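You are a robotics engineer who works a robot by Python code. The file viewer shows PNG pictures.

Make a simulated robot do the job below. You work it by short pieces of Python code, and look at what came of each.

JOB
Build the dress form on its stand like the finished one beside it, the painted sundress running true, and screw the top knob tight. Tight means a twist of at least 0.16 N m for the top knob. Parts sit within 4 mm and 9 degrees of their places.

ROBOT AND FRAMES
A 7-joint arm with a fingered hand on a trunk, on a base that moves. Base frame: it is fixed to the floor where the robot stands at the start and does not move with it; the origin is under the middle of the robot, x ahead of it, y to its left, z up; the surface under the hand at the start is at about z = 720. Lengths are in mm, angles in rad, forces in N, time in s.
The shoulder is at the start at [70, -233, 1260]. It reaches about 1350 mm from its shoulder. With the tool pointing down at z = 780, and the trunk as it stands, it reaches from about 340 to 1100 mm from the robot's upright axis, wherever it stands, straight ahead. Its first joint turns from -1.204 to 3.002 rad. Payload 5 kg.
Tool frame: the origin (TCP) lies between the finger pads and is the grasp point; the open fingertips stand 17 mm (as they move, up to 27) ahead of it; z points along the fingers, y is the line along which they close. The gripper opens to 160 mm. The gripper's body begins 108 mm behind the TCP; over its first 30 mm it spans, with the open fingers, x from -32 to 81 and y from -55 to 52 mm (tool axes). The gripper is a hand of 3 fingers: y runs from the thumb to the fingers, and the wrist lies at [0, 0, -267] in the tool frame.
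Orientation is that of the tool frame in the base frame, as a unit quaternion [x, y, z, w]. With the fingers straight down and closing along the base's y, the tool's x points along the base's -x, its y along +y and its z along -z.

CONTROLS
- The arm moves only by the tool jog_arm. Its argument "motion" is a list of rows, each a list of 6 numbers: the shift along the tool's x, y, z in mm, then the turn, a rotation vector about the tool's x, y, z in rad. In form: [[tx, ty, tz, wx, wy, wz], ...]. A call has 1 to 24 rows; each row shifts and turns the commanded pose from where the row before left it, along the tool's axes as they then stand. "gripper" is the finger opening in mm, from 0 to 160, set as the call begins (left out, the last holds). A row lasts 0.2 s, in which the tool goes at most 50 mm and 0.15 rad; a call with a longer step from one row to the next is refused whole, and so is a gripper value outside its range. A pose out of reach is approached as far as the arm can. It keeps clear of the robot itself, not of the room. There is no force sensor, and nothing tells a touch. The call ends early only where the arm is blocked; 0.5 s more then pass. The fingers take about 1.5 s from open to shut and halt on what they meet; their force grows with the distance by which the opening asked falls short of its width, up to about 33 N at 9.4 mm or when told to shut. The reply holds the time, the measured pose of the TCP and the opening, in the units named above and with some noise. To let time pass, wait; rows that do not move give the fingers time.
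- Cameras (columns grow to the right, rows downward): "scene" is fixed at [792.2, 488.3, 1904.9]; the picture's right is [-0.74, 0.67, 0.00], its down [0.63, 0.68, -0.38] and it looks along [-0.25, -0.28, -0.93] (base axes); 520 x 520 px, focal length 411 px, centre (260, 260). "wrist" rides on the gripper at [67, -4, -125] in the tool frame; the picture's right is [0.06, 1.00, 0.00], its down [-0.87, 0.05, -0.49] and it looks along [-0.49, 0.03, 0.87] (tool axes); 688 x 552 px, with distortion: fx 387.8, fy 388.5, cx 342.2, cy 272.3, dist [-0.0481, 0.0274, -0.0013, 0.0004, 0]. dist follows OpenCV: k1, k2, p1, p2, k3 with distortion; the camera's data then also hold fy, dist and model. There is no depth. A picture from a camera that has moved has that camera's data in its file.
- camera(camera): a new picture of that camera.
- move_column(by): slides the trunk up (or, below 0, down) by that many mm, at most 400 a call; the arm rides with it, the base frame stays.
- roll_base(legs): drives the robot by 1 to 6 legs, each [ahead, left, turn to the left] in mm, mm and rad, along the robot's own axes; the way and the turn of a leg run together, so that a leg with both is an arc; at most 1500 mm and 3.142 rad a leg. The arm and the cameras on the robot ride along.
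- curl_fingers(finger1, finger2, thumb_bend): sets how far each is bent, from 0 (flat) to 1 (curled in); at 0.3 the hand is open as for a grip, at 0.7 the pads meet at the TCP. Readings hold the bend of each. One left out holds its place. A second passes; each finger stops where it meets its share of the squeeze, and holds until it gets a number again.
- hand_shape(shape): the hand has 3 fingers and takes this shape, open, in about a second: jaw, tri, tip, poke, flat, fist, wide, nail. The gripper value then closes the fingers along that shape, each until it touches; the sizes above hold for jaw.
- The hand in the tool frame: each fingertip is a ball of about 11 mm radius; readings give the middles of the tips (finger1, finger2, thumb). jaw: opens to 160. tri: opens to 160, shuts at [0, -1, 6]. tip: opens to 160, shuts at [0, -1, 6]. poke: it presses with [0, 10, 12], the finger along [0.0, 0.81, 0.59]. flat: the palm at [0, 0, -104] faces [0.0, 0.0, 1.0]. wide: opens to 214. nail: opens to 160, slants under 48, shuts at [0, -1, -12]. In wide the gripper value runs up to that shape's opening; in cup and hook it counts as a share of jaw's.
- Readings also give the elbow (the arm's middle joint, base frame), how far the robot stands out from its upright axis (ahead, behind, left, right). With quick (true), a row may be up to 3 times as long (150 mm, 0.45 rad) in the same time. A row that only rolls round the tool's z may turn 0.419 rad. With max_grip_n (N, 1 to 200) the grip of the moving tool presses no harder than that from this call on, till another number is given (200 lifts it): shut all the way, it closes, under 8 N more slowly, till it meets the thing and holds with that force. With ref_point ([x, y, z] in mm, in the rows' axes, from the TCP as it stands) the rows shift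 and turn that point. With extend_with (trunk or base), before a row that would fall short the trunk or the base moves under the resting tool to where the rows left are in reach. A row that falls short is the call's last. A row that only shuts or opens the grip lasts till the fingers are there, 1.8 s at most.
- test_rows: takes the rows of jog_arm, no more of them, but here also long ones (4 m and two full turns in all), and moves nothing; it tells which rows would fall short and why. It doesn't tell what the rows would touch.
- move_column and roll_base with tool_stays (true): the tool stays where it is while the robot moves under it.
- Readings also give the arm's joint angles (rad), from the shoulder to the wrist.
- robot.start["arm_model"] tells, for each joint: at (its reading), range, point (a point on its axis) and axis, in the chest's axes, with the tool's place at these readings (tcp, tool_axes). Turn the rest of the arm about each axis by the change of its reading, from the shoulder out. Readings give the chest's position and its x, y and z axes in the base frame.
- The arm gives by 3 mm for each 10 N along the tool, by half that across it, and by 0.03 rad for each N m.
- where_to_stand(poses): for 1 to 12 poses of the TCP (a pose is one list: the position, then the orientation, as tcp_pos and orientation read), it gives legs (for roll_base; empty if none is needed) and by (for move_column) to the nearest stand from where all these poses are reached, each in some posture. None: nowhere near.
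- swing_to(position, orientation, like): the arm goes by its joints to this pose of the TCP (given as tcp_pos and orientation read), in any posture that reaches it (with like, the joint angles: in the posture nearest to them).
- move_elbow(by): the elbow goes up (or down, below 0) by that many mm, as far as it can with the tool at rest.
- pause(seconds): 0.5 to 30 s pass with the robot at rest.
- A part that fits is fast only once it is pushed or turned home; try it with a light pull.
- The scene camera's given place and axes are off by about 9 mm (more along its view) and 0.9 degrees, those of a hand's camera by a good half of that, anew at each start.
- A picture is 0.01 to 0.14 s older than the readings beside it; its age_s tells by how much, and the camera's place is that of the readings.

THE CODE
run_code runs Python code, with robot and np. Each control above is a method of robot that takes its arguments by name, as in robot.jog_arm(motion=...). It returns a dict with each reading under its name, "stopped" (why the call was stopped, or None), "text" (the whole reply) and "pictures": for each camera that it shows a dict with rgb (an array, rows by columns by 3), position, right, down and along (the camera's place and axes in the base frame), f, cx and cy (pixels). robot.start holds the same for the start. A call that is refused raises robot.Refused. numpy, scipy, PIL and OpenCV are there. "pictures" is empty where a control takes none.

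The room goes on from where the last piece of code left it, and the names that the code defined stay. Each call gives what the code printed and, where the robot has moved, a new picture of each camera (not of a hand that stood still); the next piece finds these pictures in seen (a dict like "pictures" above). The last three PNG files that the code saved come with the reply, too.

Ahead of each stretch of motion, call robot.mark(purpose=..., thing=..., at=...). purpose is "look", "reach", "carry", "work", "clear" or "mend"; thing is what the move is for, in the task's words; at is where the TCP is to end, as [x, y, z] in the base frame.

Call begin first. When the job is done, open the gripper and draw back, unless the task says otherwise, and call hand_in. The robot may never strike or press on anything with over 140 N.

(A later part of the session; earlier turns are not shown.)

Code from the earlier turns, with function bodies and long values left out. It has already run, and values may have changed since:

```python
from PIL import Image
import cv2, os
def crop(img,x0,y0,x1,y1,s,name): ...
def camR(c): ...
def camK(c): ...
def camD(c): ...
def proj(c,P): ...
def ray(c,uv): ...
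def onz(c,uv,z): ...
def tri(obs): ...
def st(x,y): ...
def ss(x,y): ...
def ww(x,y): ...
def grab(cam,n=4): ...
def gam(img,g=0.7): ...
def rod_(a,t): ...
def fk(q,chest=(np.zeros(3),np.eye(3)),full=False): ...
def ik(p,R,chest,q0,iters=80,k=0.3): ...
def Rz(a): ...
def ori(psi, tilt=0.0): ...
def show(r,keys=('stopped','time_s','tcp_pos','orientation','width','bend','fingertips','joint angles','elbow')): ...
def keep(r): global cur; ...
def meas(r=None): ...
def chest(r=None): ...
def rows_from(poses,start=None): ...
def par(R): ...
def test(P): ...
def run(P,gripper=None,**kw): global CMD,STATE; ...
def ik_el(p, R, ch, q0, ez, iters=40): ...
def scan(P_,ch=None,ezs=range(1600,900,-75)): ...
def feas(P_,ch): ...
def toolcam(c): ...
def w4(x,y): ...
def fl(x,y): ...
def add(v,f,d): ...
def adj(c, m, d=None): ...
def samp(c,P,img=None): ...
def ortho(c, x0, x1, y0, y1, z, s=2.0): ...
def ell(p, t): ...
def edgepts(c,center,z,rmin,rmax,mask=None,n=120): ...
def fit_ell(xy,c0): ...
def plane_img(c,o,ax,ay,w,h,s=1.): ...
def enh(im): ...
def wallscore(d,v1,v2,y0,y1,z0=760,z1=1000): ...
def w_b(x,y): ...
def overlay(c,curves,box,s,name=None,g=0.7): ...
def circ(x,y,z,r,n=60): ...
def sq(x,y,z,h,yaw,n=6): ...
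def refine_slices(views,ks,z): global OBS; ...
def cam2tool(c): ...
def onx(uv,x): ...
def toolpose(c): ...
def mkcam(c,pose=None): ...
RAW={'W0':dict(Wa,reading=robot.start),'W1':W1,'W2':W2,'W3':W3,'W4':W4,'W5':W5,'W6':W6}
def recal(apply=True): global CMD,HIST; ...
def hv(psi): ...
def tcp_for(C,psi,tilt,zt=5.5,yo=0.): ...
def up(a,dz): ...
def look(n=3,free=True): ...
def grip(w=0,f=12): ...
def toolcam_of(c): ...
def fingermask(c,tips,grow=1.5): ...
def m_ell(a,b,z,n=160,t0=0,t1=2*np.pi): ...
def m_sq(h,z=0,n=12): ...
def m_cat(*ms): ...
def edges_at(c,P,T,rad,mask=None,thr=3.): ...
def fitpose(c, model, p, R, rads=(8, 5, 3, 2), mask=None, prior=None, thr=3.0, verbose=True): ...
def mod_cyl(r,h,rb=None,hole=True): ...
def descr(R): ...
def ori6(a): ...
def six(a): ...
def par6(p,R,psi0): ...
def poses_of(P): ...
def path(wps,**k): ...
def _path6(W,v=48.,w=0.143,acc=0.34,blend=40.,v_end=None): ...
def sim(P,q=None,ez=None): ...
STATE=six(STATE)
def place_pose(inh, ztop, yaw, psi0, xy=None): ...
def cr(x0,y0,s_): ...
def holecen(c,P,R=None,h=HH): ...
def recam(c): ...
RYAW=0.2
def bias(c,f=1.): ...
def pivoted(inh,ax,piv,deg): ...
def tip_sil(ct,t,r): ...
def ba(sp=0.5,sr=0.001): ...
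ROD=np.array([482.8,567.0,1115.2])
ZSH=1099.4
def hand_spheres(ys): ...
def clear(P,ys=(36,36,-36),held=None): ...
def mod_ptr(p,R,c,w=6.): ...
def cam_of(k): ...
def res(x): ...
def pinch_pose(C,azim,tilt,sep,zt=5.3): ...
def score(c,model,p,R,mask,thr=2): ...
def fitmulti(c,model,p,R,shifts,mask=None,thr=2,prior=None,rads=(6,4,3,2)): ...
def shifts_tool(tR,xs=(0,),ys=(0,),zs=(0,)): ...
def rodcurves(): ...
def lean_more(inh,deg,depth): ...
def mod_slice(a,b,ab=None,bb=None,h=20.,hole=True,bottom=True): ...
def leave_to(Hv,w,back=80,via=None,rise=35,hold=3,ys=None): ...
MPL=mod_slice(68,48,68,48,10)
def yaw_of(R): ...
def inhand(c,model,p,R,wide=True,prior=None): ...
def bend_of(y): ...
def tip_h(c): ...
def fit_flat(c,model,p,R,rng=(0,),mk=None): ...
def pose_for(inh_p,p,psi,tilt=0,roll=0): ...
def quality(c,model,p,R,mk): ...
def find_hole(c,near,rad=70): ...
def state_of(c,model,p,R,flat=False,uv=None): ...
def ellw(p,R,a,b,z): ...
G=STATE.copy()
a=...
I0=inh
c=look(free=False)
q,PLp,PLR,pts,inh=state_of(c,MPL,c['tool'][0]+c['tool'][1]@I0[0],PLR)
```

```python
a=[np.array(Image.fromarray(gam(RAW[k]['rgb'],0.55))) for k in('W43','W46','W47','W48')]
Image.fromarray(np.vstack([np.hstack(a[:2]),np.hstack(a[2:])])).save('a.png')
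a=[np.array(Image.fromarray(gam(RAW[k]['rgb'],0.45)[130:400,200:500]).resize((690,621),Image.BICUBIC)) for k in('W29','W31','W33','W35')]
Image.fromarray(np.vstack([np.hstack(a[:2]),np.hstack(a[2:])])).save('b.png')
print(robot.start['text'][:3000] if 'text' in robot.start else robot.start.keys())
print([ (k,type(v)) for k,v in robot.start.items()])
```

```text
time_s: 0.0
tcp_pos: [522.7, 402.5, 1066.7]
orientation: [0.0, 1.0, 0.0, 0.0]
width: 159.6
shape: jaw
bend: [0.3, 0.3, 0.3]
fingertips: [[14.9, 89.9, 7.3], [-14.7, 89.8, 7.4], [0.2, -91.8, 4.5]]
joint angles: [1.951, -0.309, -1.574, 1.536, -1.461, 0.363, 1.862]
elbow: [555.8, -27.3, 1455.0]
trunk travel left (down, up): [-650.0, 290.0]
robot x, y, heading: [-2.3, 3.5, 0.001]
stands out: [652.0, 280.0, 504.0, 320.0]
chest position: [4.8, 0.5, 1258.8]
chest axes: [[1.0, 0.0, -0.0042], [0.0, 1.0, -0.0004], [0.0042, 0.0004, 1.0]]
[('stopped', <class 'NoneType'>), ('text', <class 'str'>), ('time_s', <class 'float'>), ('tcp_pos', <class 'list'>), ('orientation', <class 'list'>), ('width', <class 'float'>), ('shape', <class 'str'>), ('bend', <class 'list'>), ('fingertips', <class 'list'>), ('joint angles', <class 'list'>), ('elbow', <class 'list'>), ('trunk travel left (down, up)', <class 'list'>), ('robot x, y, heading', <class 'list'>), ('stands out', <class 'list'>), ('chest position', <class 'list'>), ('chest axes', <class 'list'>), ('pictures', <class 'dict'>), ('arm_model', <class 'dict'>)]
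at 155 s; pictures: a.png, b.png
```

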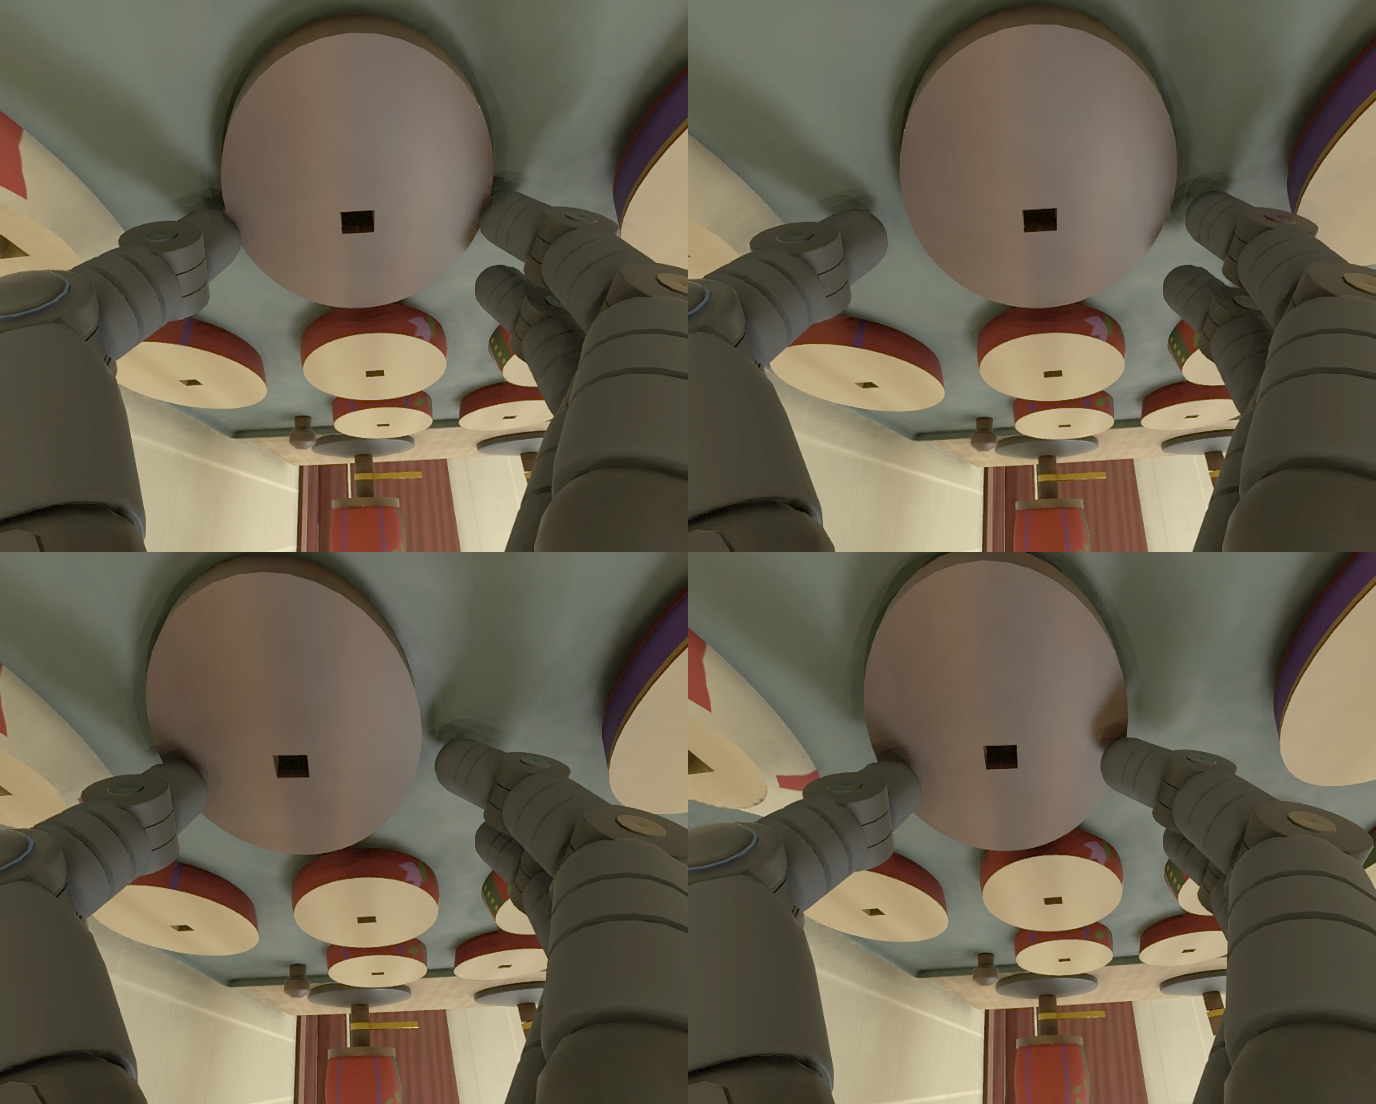

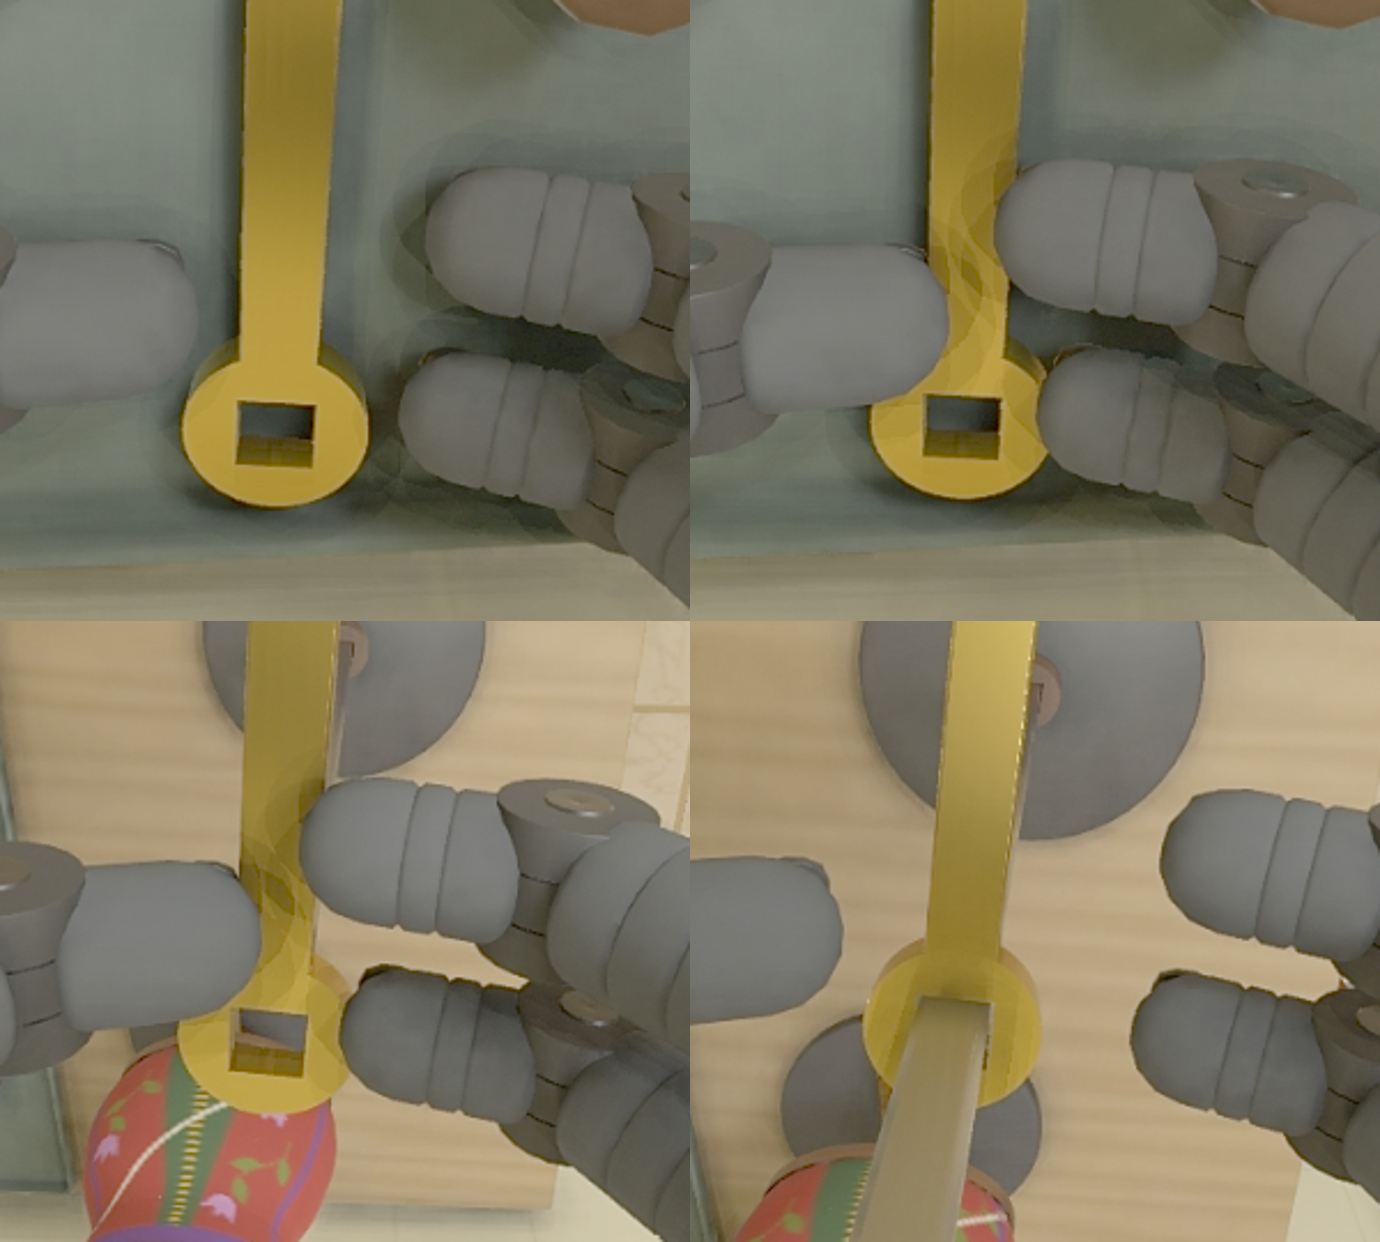

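```python
robot.mark(purpose='mend',thing='plate',at=[776.5,-16.2,778.0])
Hv=np.r_[776.3,-16.0,777,270+15.5,0,0]
run(path([STATE,Hv],v=20,acc=.6))
r=keep(robot.hand_shape(shape='nail'));print(r['width'],r['fingertips'])
NAILOBS=[]
r=keep(robot.jog_arm(motion=[[0]*6],gripper=100.,max_grip_n=14));print(r['time_s'],r['width'],r['fingertips'],r['bend'])
c=look();q,PLp,PLR,pts,inh=state_of(c,MPL,PLp,PLR,flat=True)
```

```text
t 156.3 pos [775.8 -17.  779.6] err [-0.5 -1.   2.6] rot err mrad [-1.6  1.2  1.7] w 81.5 q [1.546, 1.114, -2.093, 1.459, -1.028, 0.04, -1.33] elbow [429.2, -143.5, 1362.1]
159.4 [[14.5, 87.1, 6.9], [-14.9, 88.6, 7.1], [0.7, -90.1, 6.6]]
159.1 99.2 [[15.5, 58.1, 6.0], [-14.8, 57.5, 6.7], [0.0, -61.0, 5.3]] [0.46, 0.46, 0.45]
W65 pose err [-0.7 -0.8  2.2] [-1.2  0.8  0.8] tips [[15.5, 58.1, 6.0], [-14.8, 57.5, 6.7], [0.0, -61.0, 5.3]]
Q 1.00 [775.5 -16.8 734.2] tilt x,y (deg) [-0.3 -0. ] yaw 15.4 in tool [-0.1  0.1 45. ] [-0.0, 0.007, -1.0] tips [[-57.7, -15.7, 39.4], [-57.2, 14.6, 38.7], [61.4, 0.0, 39.3]]
at 159 s; pictures: scene, wrist
```

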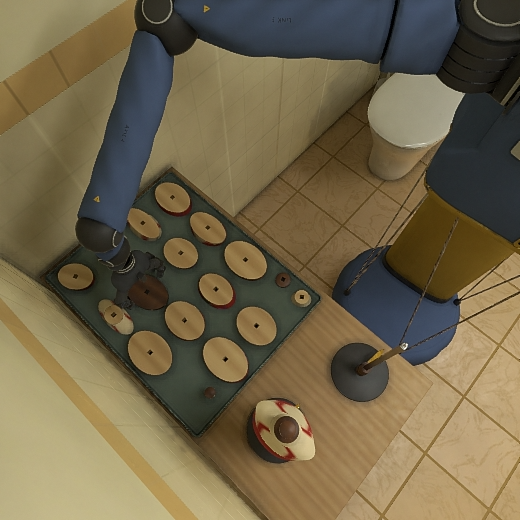

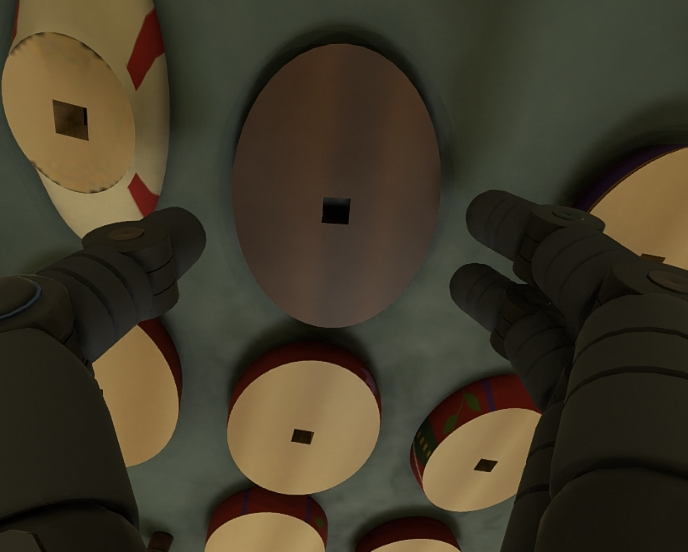

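```python
r=keep(robot.jog_arm(motion=[[0]*6],gripper=70.));print(r['time_s'],r['width'],r['fingertips'],r['bend'])
c=look()
a=[np.array(Image.fromarray(gam(RAW[k]['rgb'],0.45)[150:360,60:640]).resize((1392,504),Image.BICUBIC)) for k in('W65',c['name'],'W35')]
Image.fromarray(np.vstack(a)).save('b.png')
```

```text
160.2 70.7 [[15.4, 44.3, 5.1], [-15.1, 44.1, 4.5], [-0.2, -46.1, 4.2]] [0.53, 0.53, 0.52]
W66 pose err [-0.7 -0.7  2.2] [-1.2  0.7  0.8] tips [[15.4, 44.3, 5.1], [-15.1, 44.1, 4.5], [-0.2, -46.1, 4.2]]
at 160 s; pictures: scene, wrist, b.png
```

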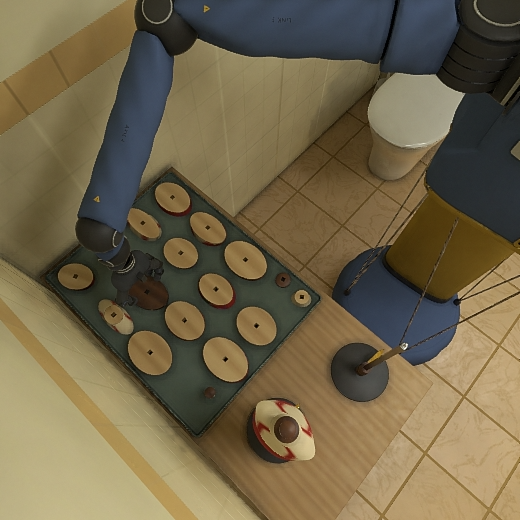

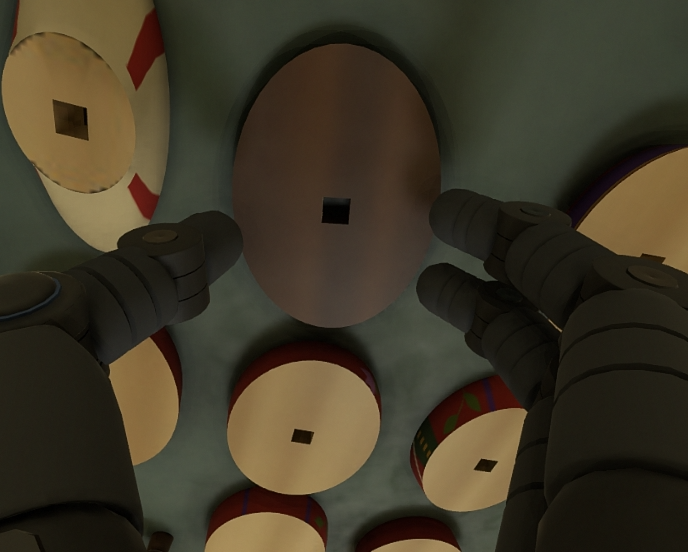

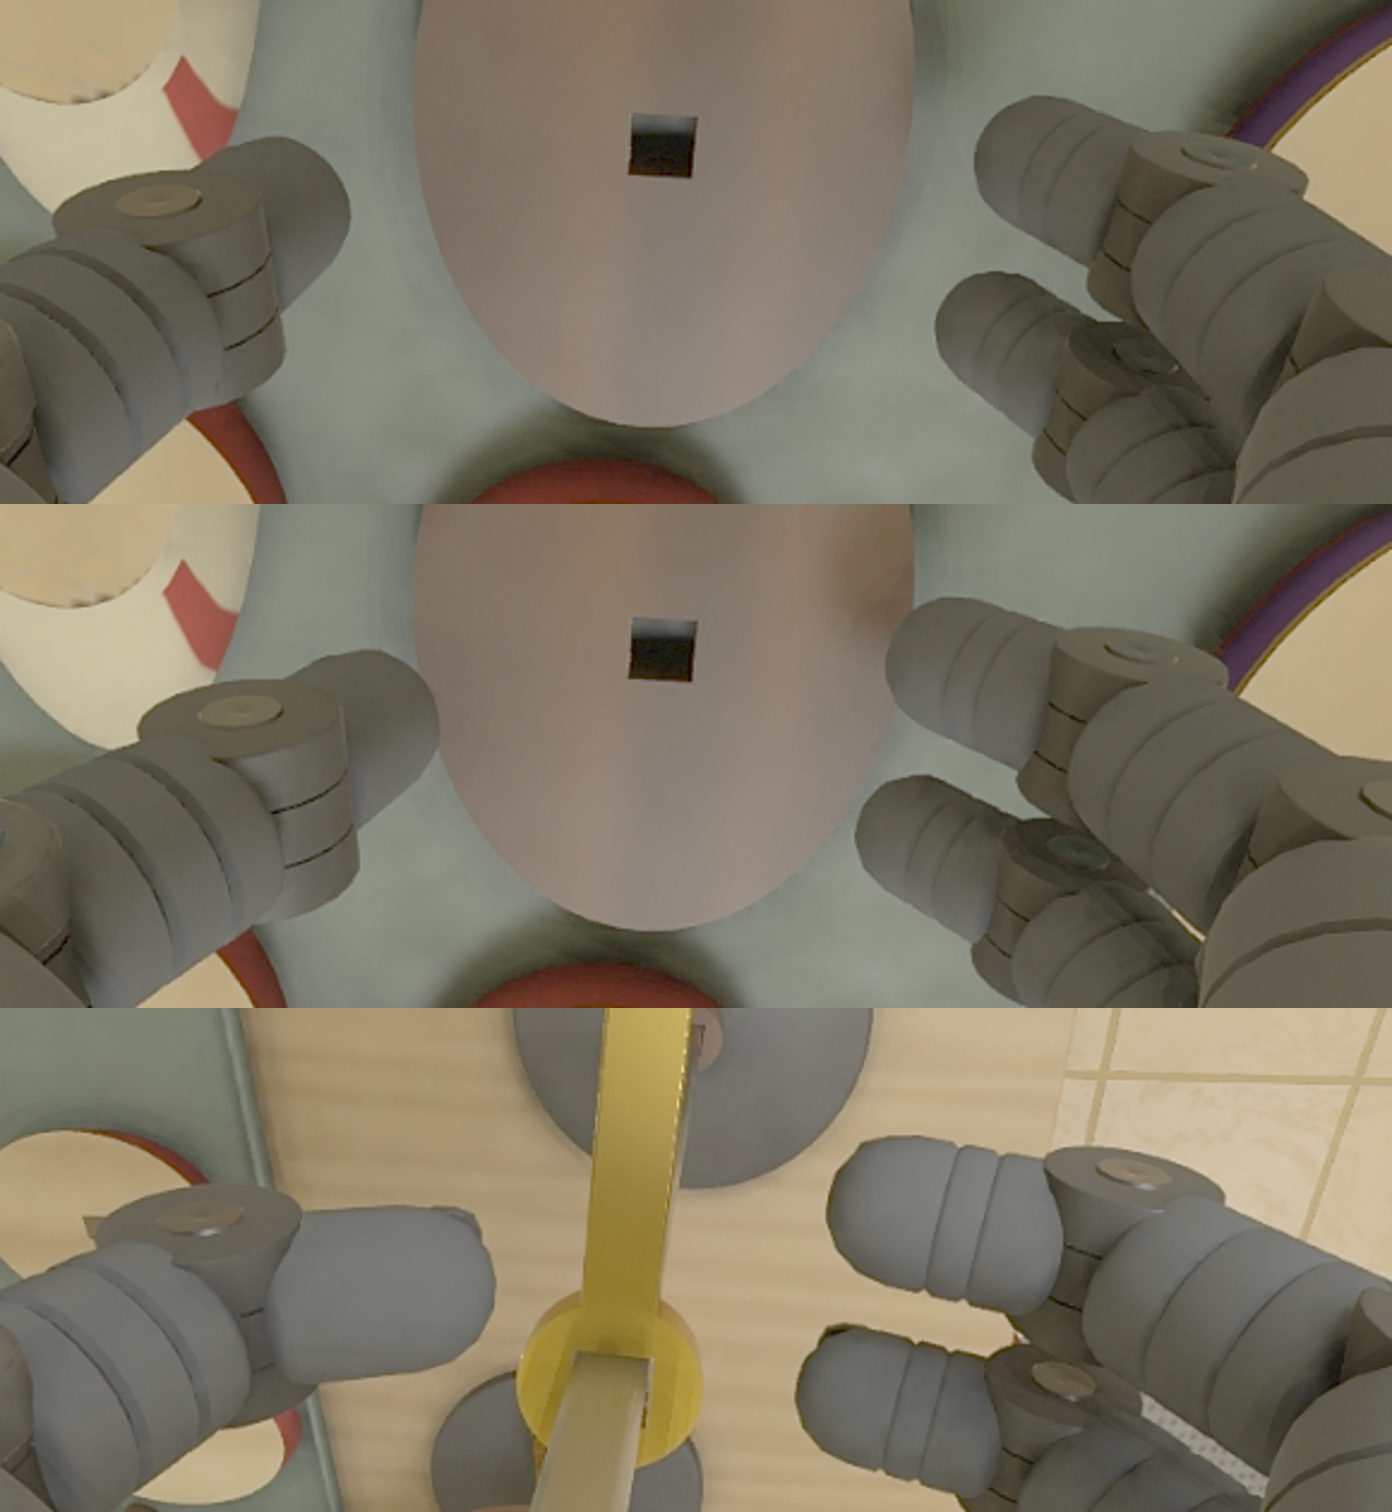

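```python
robot.mark(purpose='reach',thing='plate',at=[776.0,-16.5,748.0])
G=STATE.copy();G[2]=746.6;G[5]=-.2
run(np.array([STATE+(G-STATE)*f for f in(.25,.55,.8,.93,1.)]),gripper=79,max_grip_n=18)
c=look(free=False);print(tip_h(c))
q,PLp,PLR,pts,inh=state_of(c,MPL,PLp,PLR,flat=True)
```

```text
t 161.5 pos [775.8 -16.9 748. ] err [-0.5 -0.9  1.4] rot err mrad [-0.7 -2.2  0.5] w 78.3 q [1.497, 1.086, -2.101, 1.421, -0.977, 0.044, -1.333] elbow [439.9, -131.3, 1352.3]
W67 pose err [-0.1 -0.2  1.9] [-0.2 -1.9 -0.1] tips [[15.6, 50.0, 6.1], [-14.7, 50.4, 5.9], [0.2, -50.7, 5.6]]
[18.3 18.5 18.6]
Q 1.00 [776.2 -16.3 733.1] tilt x,y (deg) [-0.3 -0. ] yaw 15.4 in tool [ 0.1  0.  15.4] [0.0, 0.007, -1.0] tips [[-49.9, -15.6, 9.7], [-50.3, 14.7, 9.9], [50.8, -0.0, 9.5]]
at 161 s; pictures: scene, wrist
```

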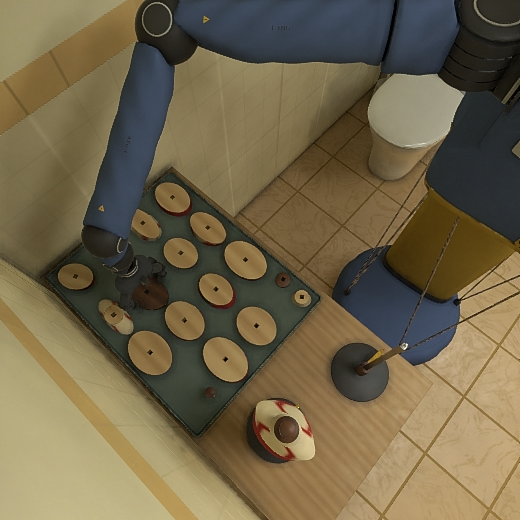

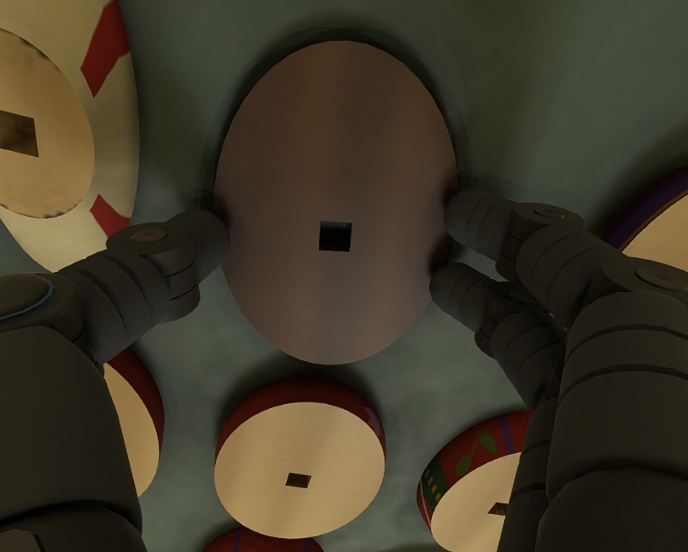

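```python
run(np.array([up(STATE,-1.8),up(STATE,-3.)]))
c=look(free=False);print(tip_h(c))
q,PLp,PLR,pts,inh=state_of(c,MPL,PLp,PLR,flat=True)
```

```text
t 162.3 pos [776.4 -15.9 747.9] err [0.1 0.1 4.3] rot err mrad [-2.6  1.9 -1.1] w 79.4 q [1.494, 1.084, -2.101, 1.417, -0.976, 0.044, -1.333] elbow [440.1, -132.9, 1352.5]
W68 pose err [-0.2 -0.2  4.5] [-2.1  0.3  0.2] tips [[15.6, 50.0, 6.1], [-15.1, 51.6, 7.1], [-0.3, -51.8, 4.9]]
[18.  17.  18.8]
Q 0.99 [776.1 -16.4 733.6] tilt x,y (deg) [-0.2  0. ] yaw 15.4 in tool [ 0.2 -0.  14.5] [0.001, 0.008, -1.0] tips [[-49.9, -15.4, 8.8], [-51.6, 15.3, 7.8], [51.8, 0.6, 9.2]]
at 162 s; pictures: scene, wrist
```

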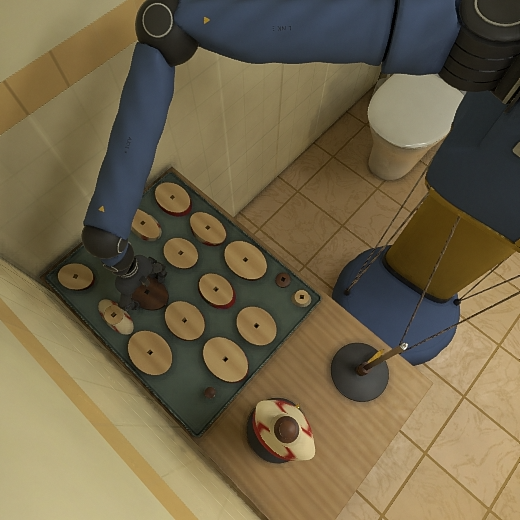

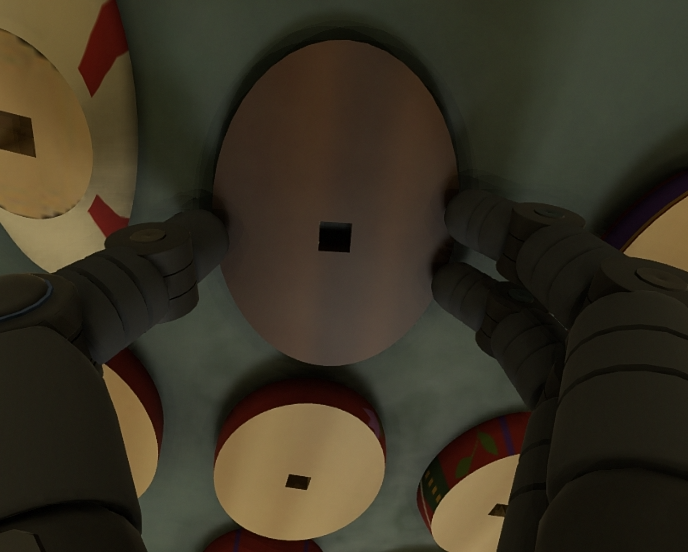

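```python
grip(56,18)
c=look(free=False);print(tip_h(c))
q,PLp,PLR,pts,inh=state_of(c,MPL,PLp,PLR)
```

```text
t 163.0 w 68.0 tips [[14.6, 45.6, 3.0], [-15.3, 45.6, 4.2], [0.4, -45.4, 1.6]] bend [0.53, 0.53, 0.5] None
W69 pose err [ 0.3 -1.   4.7] [-1.2  0.7  0.7] tips [[14.6, 45.6, 3.0], [-15.3, 45.6, 4.2], [0.4, -45.4, 1.6]]
[21.3 20.1 22.3]
Q 1.00 [779.4 -16.2 734.8] tilt x,y (deg) [-0.6 -0.1] yaw 15.9 in tool [-0.  -2.9 13.5] [-0.001, 0.015, -1.0] tips [[-48.5, -14.3, 11.2], [-48.3, 15.6, 10.0], [42.6, -0.7, 11.2]]
at 163 s; pictures: scene, wrist
```

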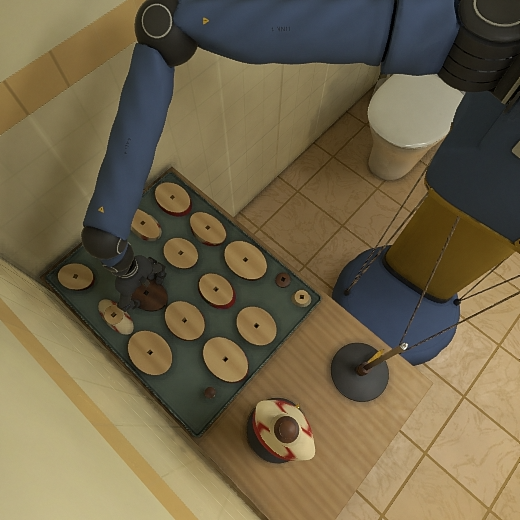

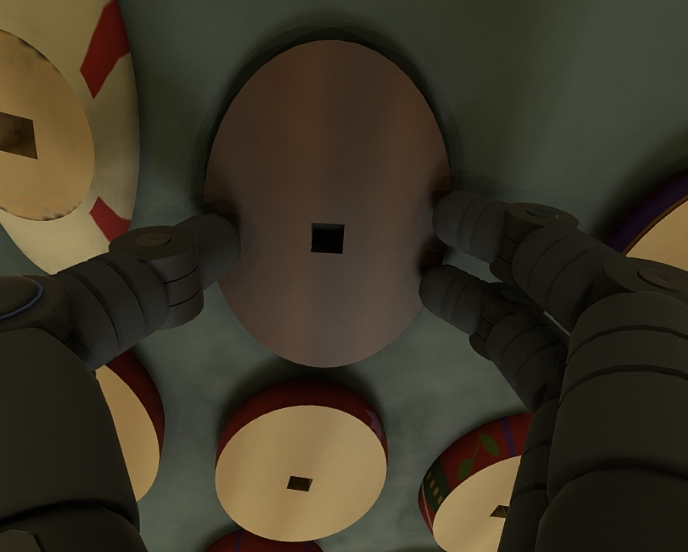

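```python
I0=inh
robot.mark(purpose='carry',thing='plate',at=[776.3,-16.5,757.0])
run(np.array([up(STATE,d) for d in(.8,1.6,2.4,3.2,4.5,6.5,9,12)]))
c=look(free=False);print(tip_h(c))
q,PLp,PLR,pts,inh=state_of(c,MPL,c['tool'][0]+c['tool'][1]@I0[0],PLR)
```

```text
t 165.0 pos [775.4 -17.2 757.6] err [-0.9 -1.2  2. ] rot err mrad [ 2.1 -1.8  0.5] w 69.4 q [1.506, 1.096, -2.094, 1.431, -0.99, 0.04, -1.333] elbow [434.2, -139.9, 1359.3]
W70 pose err [-0.6 -1.7  1.9] [ 1.  -2.2  0.8] tips [[14.6, 45.6, 3.0], [-15.0, 45.0, 4.9], [0.4, -45.7, 2.5]]
[30.3 28.4 30.7]
Q 1.00 [778.4 -16.9 742.6] tilt x,y (deg) [-0.9  0.6] yaw 15.9 in tool [-0.  -2.9 14.9] [-0.015, 0.013, -1.0] tips [[-48.4, -14.5, 12.3], [-47.6, 15.1, 10.8], [43.0, -0.8, 11.8]]
at 165 s; pictures: scene, wrist
```

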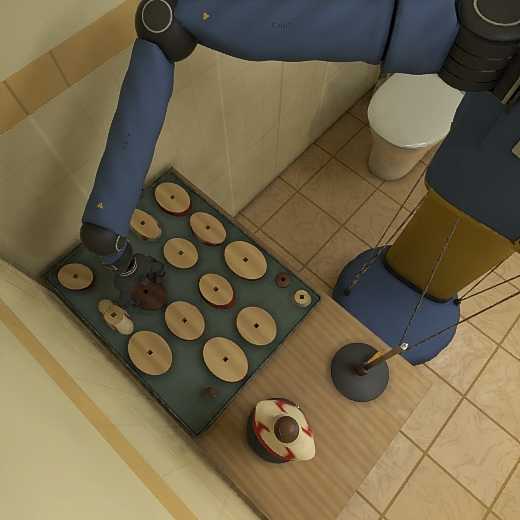

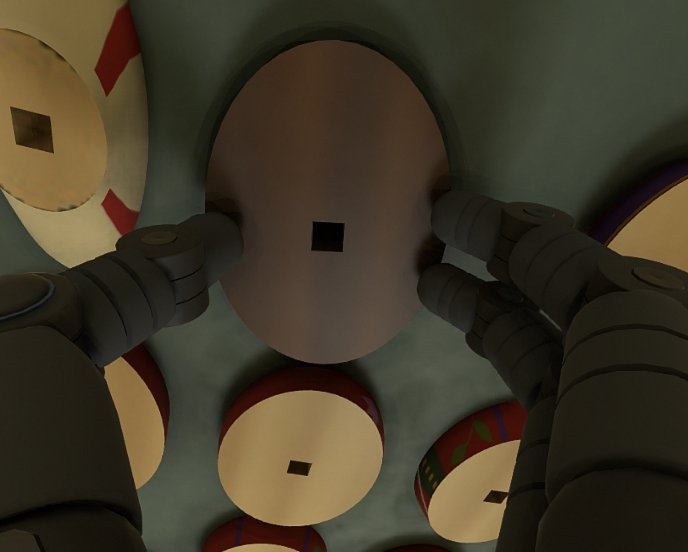

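```python
I0=inh
run(np.array([up(STATE,d) for d in np.linspace(2,20,10)]))
c=look(n=5,free=False)
q,PLp,PLR,pts,inh=state_of(c,MPL,c['tool'][0]+c['tool'][1]@I0[0],PLR)
d=cv2.absdiff(RAW['W70']['rgb'],c['rgb'])
print(inh[0]-I0[0])
```

```text
t 167.5 pos [776.4 -16.  778. ] err [0.1 0.  2.4] rot err mrad [ 2.1 -1.8  0.5] w 69.4 q [1.534, 1.11, -2.084, 1.452, -1.023, 0.037, -1.332] elbow [428.2, -143.9, 1363.6]
W71 pose err [-0.3 -0.3  2.4] [ 0.5 -2.2  0.8] tips [[14.6, 45.6, 3.0], [-15.0, 45.0, 4.9], [0.4, -45.7, 2.5]]
Q 0.98 [778.8 -15.5 763.1] tilt x,y (deg) [-0.9  0.6] yaw 15.9 in tool [-0.  -2.8 14.9] [-0.015, 0.013, -1.0] tips [[-48.4, -14.5, 12.3], [-47.6, 15.1, 10.9], [43.0, -0.9, 11.9]]
[-0.   0.   0.1]
at 167 s; pictures: scene, wrist
```

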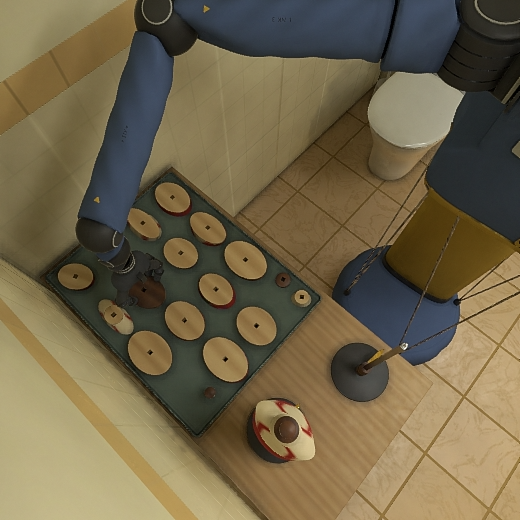

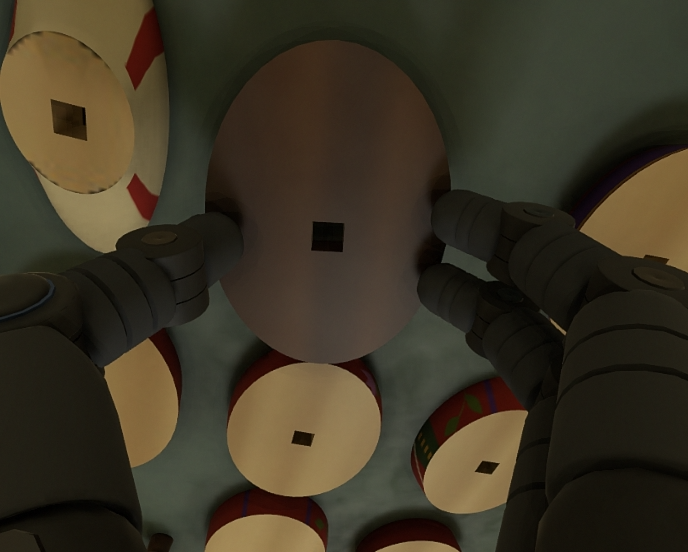

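```python
INH=inh
H=place_pose(INH,ROD[2]+10+9,RYAW,270)
print(H)
def held_sph(inh,a,b,h):
    t=np.linspace(0,2*np.pi,16,endpoint=False);P=np.vstack([np.c_[(b-h/2)*np.cos(t)*f,(a-h/2)*np.sin(t)*f,np.full(16,-h/2)] for f in(1,.6)])
    return np.c_[P@inh[1].T+inh[0],np.full(len(P),h/2)]
def carry_path(H,v=40,acc=.25,lift=70,back=130,over=14):
    d=STATE[:2]-H[:2];d/=np.linalg.norm(d)
    W2=H.copy();W2[:2]+=d*back;W2[2]+=over
    L=np.linalg.norm(STATE[:2]-H[:2]);W2[3:]=H[3:]+(STATE[3:]-H[3:])*min(.12,back/L)
    W1=up(STATE,lift)
    return path([STATE,W1,W2,H],v=v,acc=acc,blend=[lift*.8,110],v_end=.22)
P=carry_path(H,v=36,acc=.2,lift=50)
print(len(P),clear(P,(46,46,-46),held_sph(INH,68,48,10)),test(P)['text'])
sim(P)
```

```text
[ 480.1  566.8 1149.2  269.9    0.9   -0.7]
26 {'rod': (11.7, 23), 'stack': (312.9, 15), 'model': (96.8, 17), 'back': (130.7, 0), 'right': (200.0, 0), 'floor': (32.5, 0)} every row is in reach
fingertips at the last pose, as now bent (base frame): [[434.0, 551.0, 1146.0], [434.0, 581.0, 1145.0], [525.0, 566.0, 1146.0]]
[776.3 -16.  782.7 285.5   0.   -0.2] [1.55, 1.1, -2.11, 1.45, -1.02, 0.05, -1.32] [ 436.9 -147.5 1363.6] m 0.44
[752.3  31.3 859.8 284.1   0.1  -0.2] [1.52, 1.17, -1.87, 1.62, -1.23, -0.04, -1.22] [ 407.2 -169.9 1363.6] m 0.23
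[698.2 137.8 936.8 281.    0.2  -0.4] [1.49, 1.17, -1.67, 1.89, -1.42, -0.08, -0.89] [ 410.7 -167.4 1363.6] m 0.04
[ 644.   244.3 1013.8  277.8    0.4   -0.5] [1.48, 1.07, -1.49, 2.1, -1.6, -0.03, -0.53] [ 451.4 -135.5 1363.6] m -0.13
[ 589.9  350.8 1090.8  274.7    0.6   -0.6] [1.48, 0.89, -1.29, 2.25, -1.76, 0.09, -0.16] [ 521.2  -63.6 1363.6] m -0.30
[ 531.4  465.8 1148.   271.7    0.7   -0.7] [1.48, 0.62, -1.15, 2.33, -1.89, 0.21, 0.2] [ 599.2   64.4 1363.6] m -0.42
[ 483.7  559.8 1150.   270.     0.8   -0.7] [1.49, 0.41, -1.16, 2.32, -1.89, 0.21, 0.45] [ 636.1  181.6 1363.6] m -0.42
[ 480.1  566.8 1149.2  269.9    0.9   -0.7] [1.49, 0.39, -1.16, 2.32, -1.89, 0.21, 0.47] [ 637.7  190.2 1363.6] m -0.42
at 167 s; pictures: scene, wrist
```

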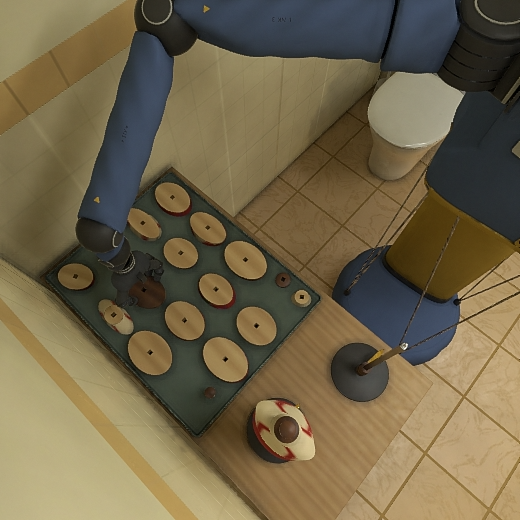

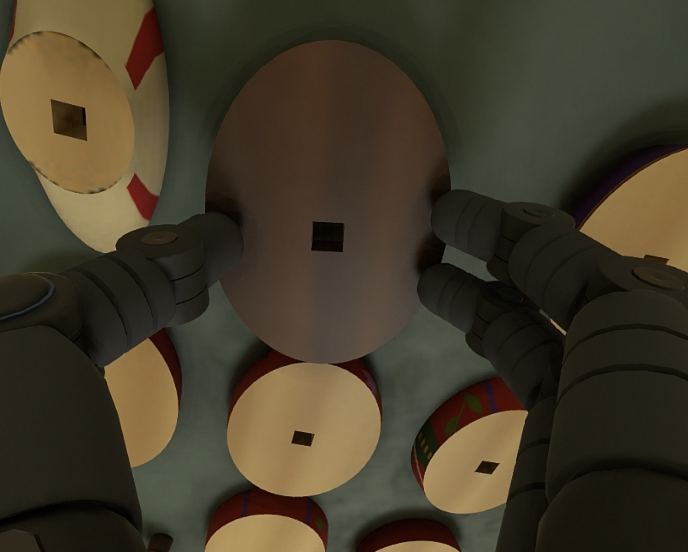

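```python
P=carry_path(H,v=40,acc=.2,lift=50);print(len(P))
robot.mark(purpose='carry',thing='plate',at=H[:3].tolist())
if len(P)<=24:
    run(P)
    c=look(n=5)
    q,p,R,pts,inh=state_of(c,MPL,c['tool'][0]+c['tool'][1]@INH[0],c['tool'][1]@INH[1])
    print(p-ROD)
    overlay(c,[(pts,(0,255,0))]+rodcurves(),(170,120,510,420),4,'a.png',.6)
```

```text
24
t 172.8 pos [ 479.8  565.1 1149.9] err [-0.3 -1.7  0.7] rot err mrad [-3.5  4.   8.1] w 69.2 q [2.105, 0.435, -1.868, 2.358, -1.171, 0.302, 0.487] elbow [567.2, 165.7, 1649.4]
W72 pose err [-0.5 -0.9  1.1] [-2.7  3.8  7.4] tips [[14.6, 45.6, 3.0], [-15.0, 45.0, 4.9], [-0.4, -45.5, 2.5]]
Q 0.92 [ 482.3  566.5 1135.2] tilt x,y (deg) [0.3 0.3] yaw 0.6 in tool [-0.4 -2.9 15.1] [-0.018, 0.012, -1.0] tips [[-48.4, -15.0, 12.4], [-47.7, 14.7, 11.0], [42.8, -0.5, 12.0]]
[-0.5 -0.5 20. ]
at 173 s; pictures: scene, wrist, a.png
```

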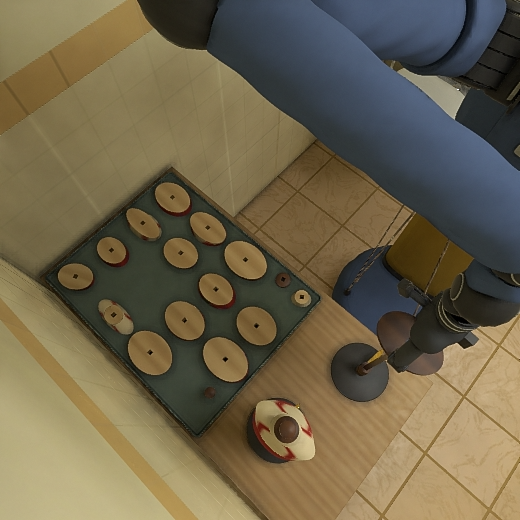

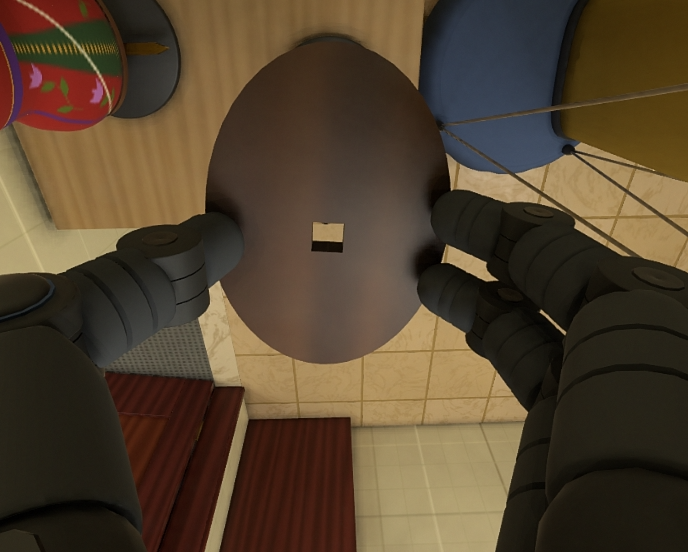

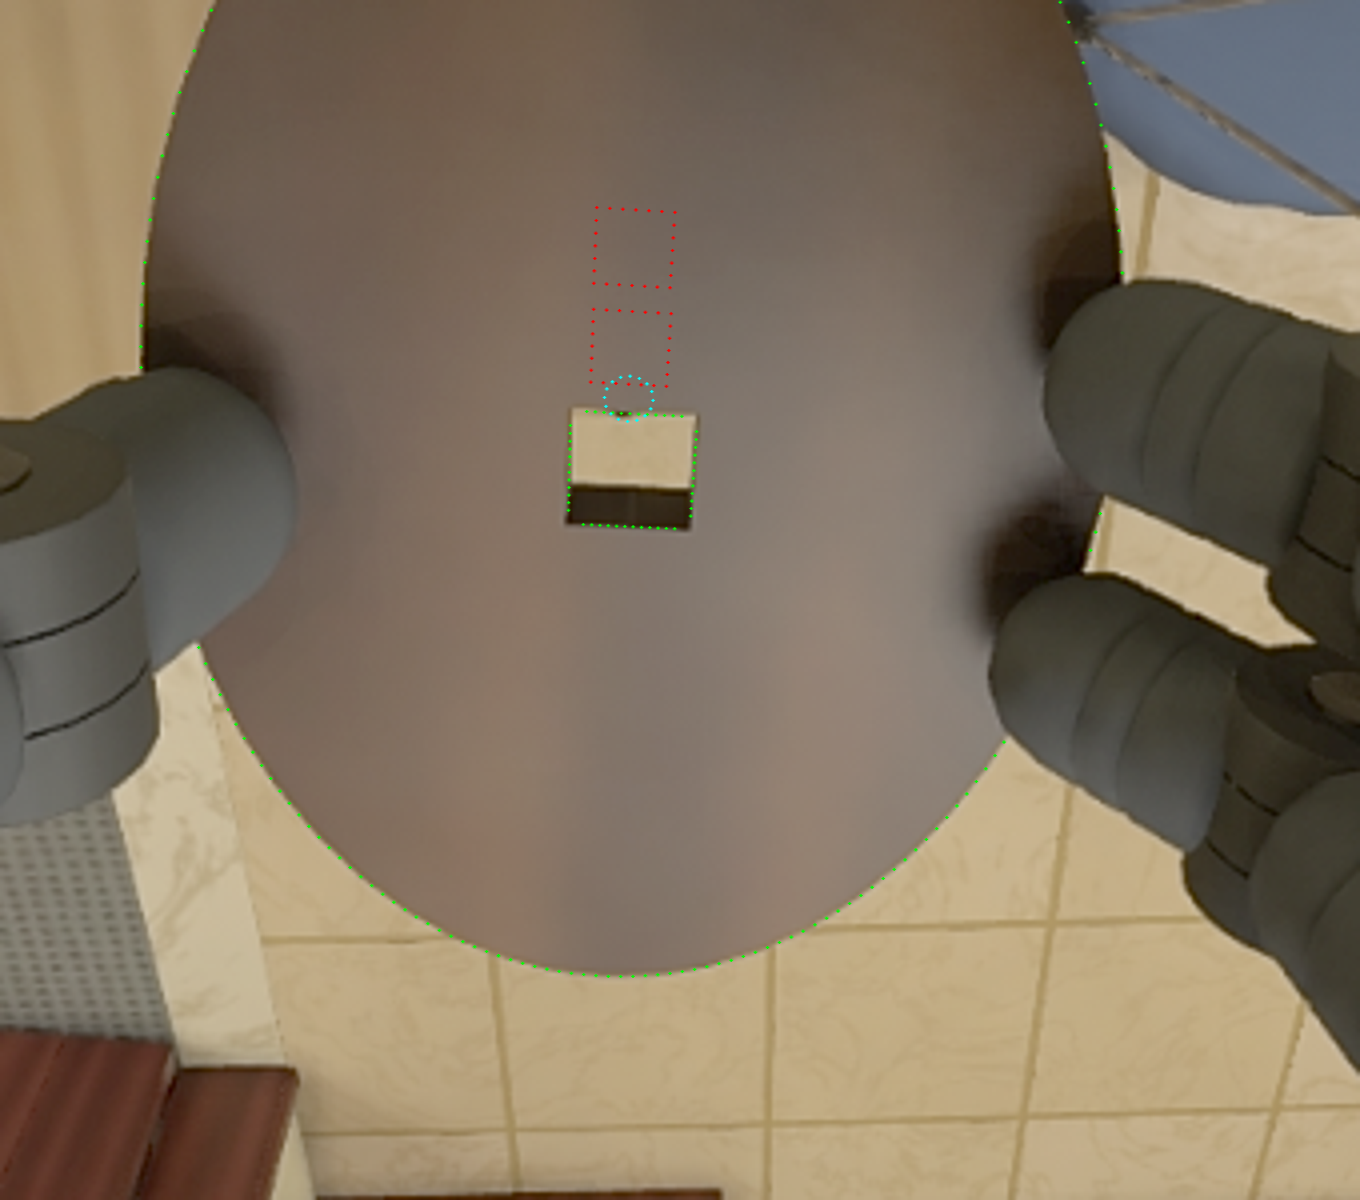

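```python
INH=inh
def thread(ztop,c,inh,psi0,yaw=RYAW,f=1.):
    G=place_pose(inh,ztop,yaw,psi0)+bias(c,f);return G
G=thread(ZSH+10+3,c,INH,270,f=.8);print(G)
run(np.array([STATE+(G-STATE)*f for f in(.25,.55,.82,1.)]))
c=look(n=5)
q,p,R,pts,inh=state_of(c,MPL,c['tool'][0]+c['tool'][1]@INH[0],c['tool'][1]@INH[1])
print(p-ROD)
overlay(c,[(pts,(0,255,0))]+rodcurves(),(280,190,380,290),10,'a.png',.6)
```

```text
[ 480.5  567.  1126.6  269.9    1.    -0.7]
t 174.7 pos [ 479.1  565.7 1125.5] err [-1.4 -1.3 -1.1] rot err mrad [ 0.7  0.7 -3.7] w 69.2 q [2.075, 0.426, -1.895, 2.361, -1.154, 0.248, 0.497] elbow [573.1, 172.0, 1637.5]
W73 pose err [-1.  -0.9 -0.9] [ 1.4  0.7 -2.8] tips [[14.6, 45.6, 3.0], [-15.0, 45.0, 4.9], [-0.4, -45.5, 2.5]]
Q 0.92 [ 482.4  566.8 1110.5] tilt x,y (deg) [ 0.7 -0.2] yaw -0.3 in tool [-0.4 -3.1 15.1] [-0.016, 0.0, -1.0] tips [[-48.7, -15.2, 11.9], [-48.1, 14.4, 10.5], [42.4, -0.2, 12.6]]
[-0.4 -0.2 -4.7]
at 175 s; pictures: scene, wrist, a.png
```

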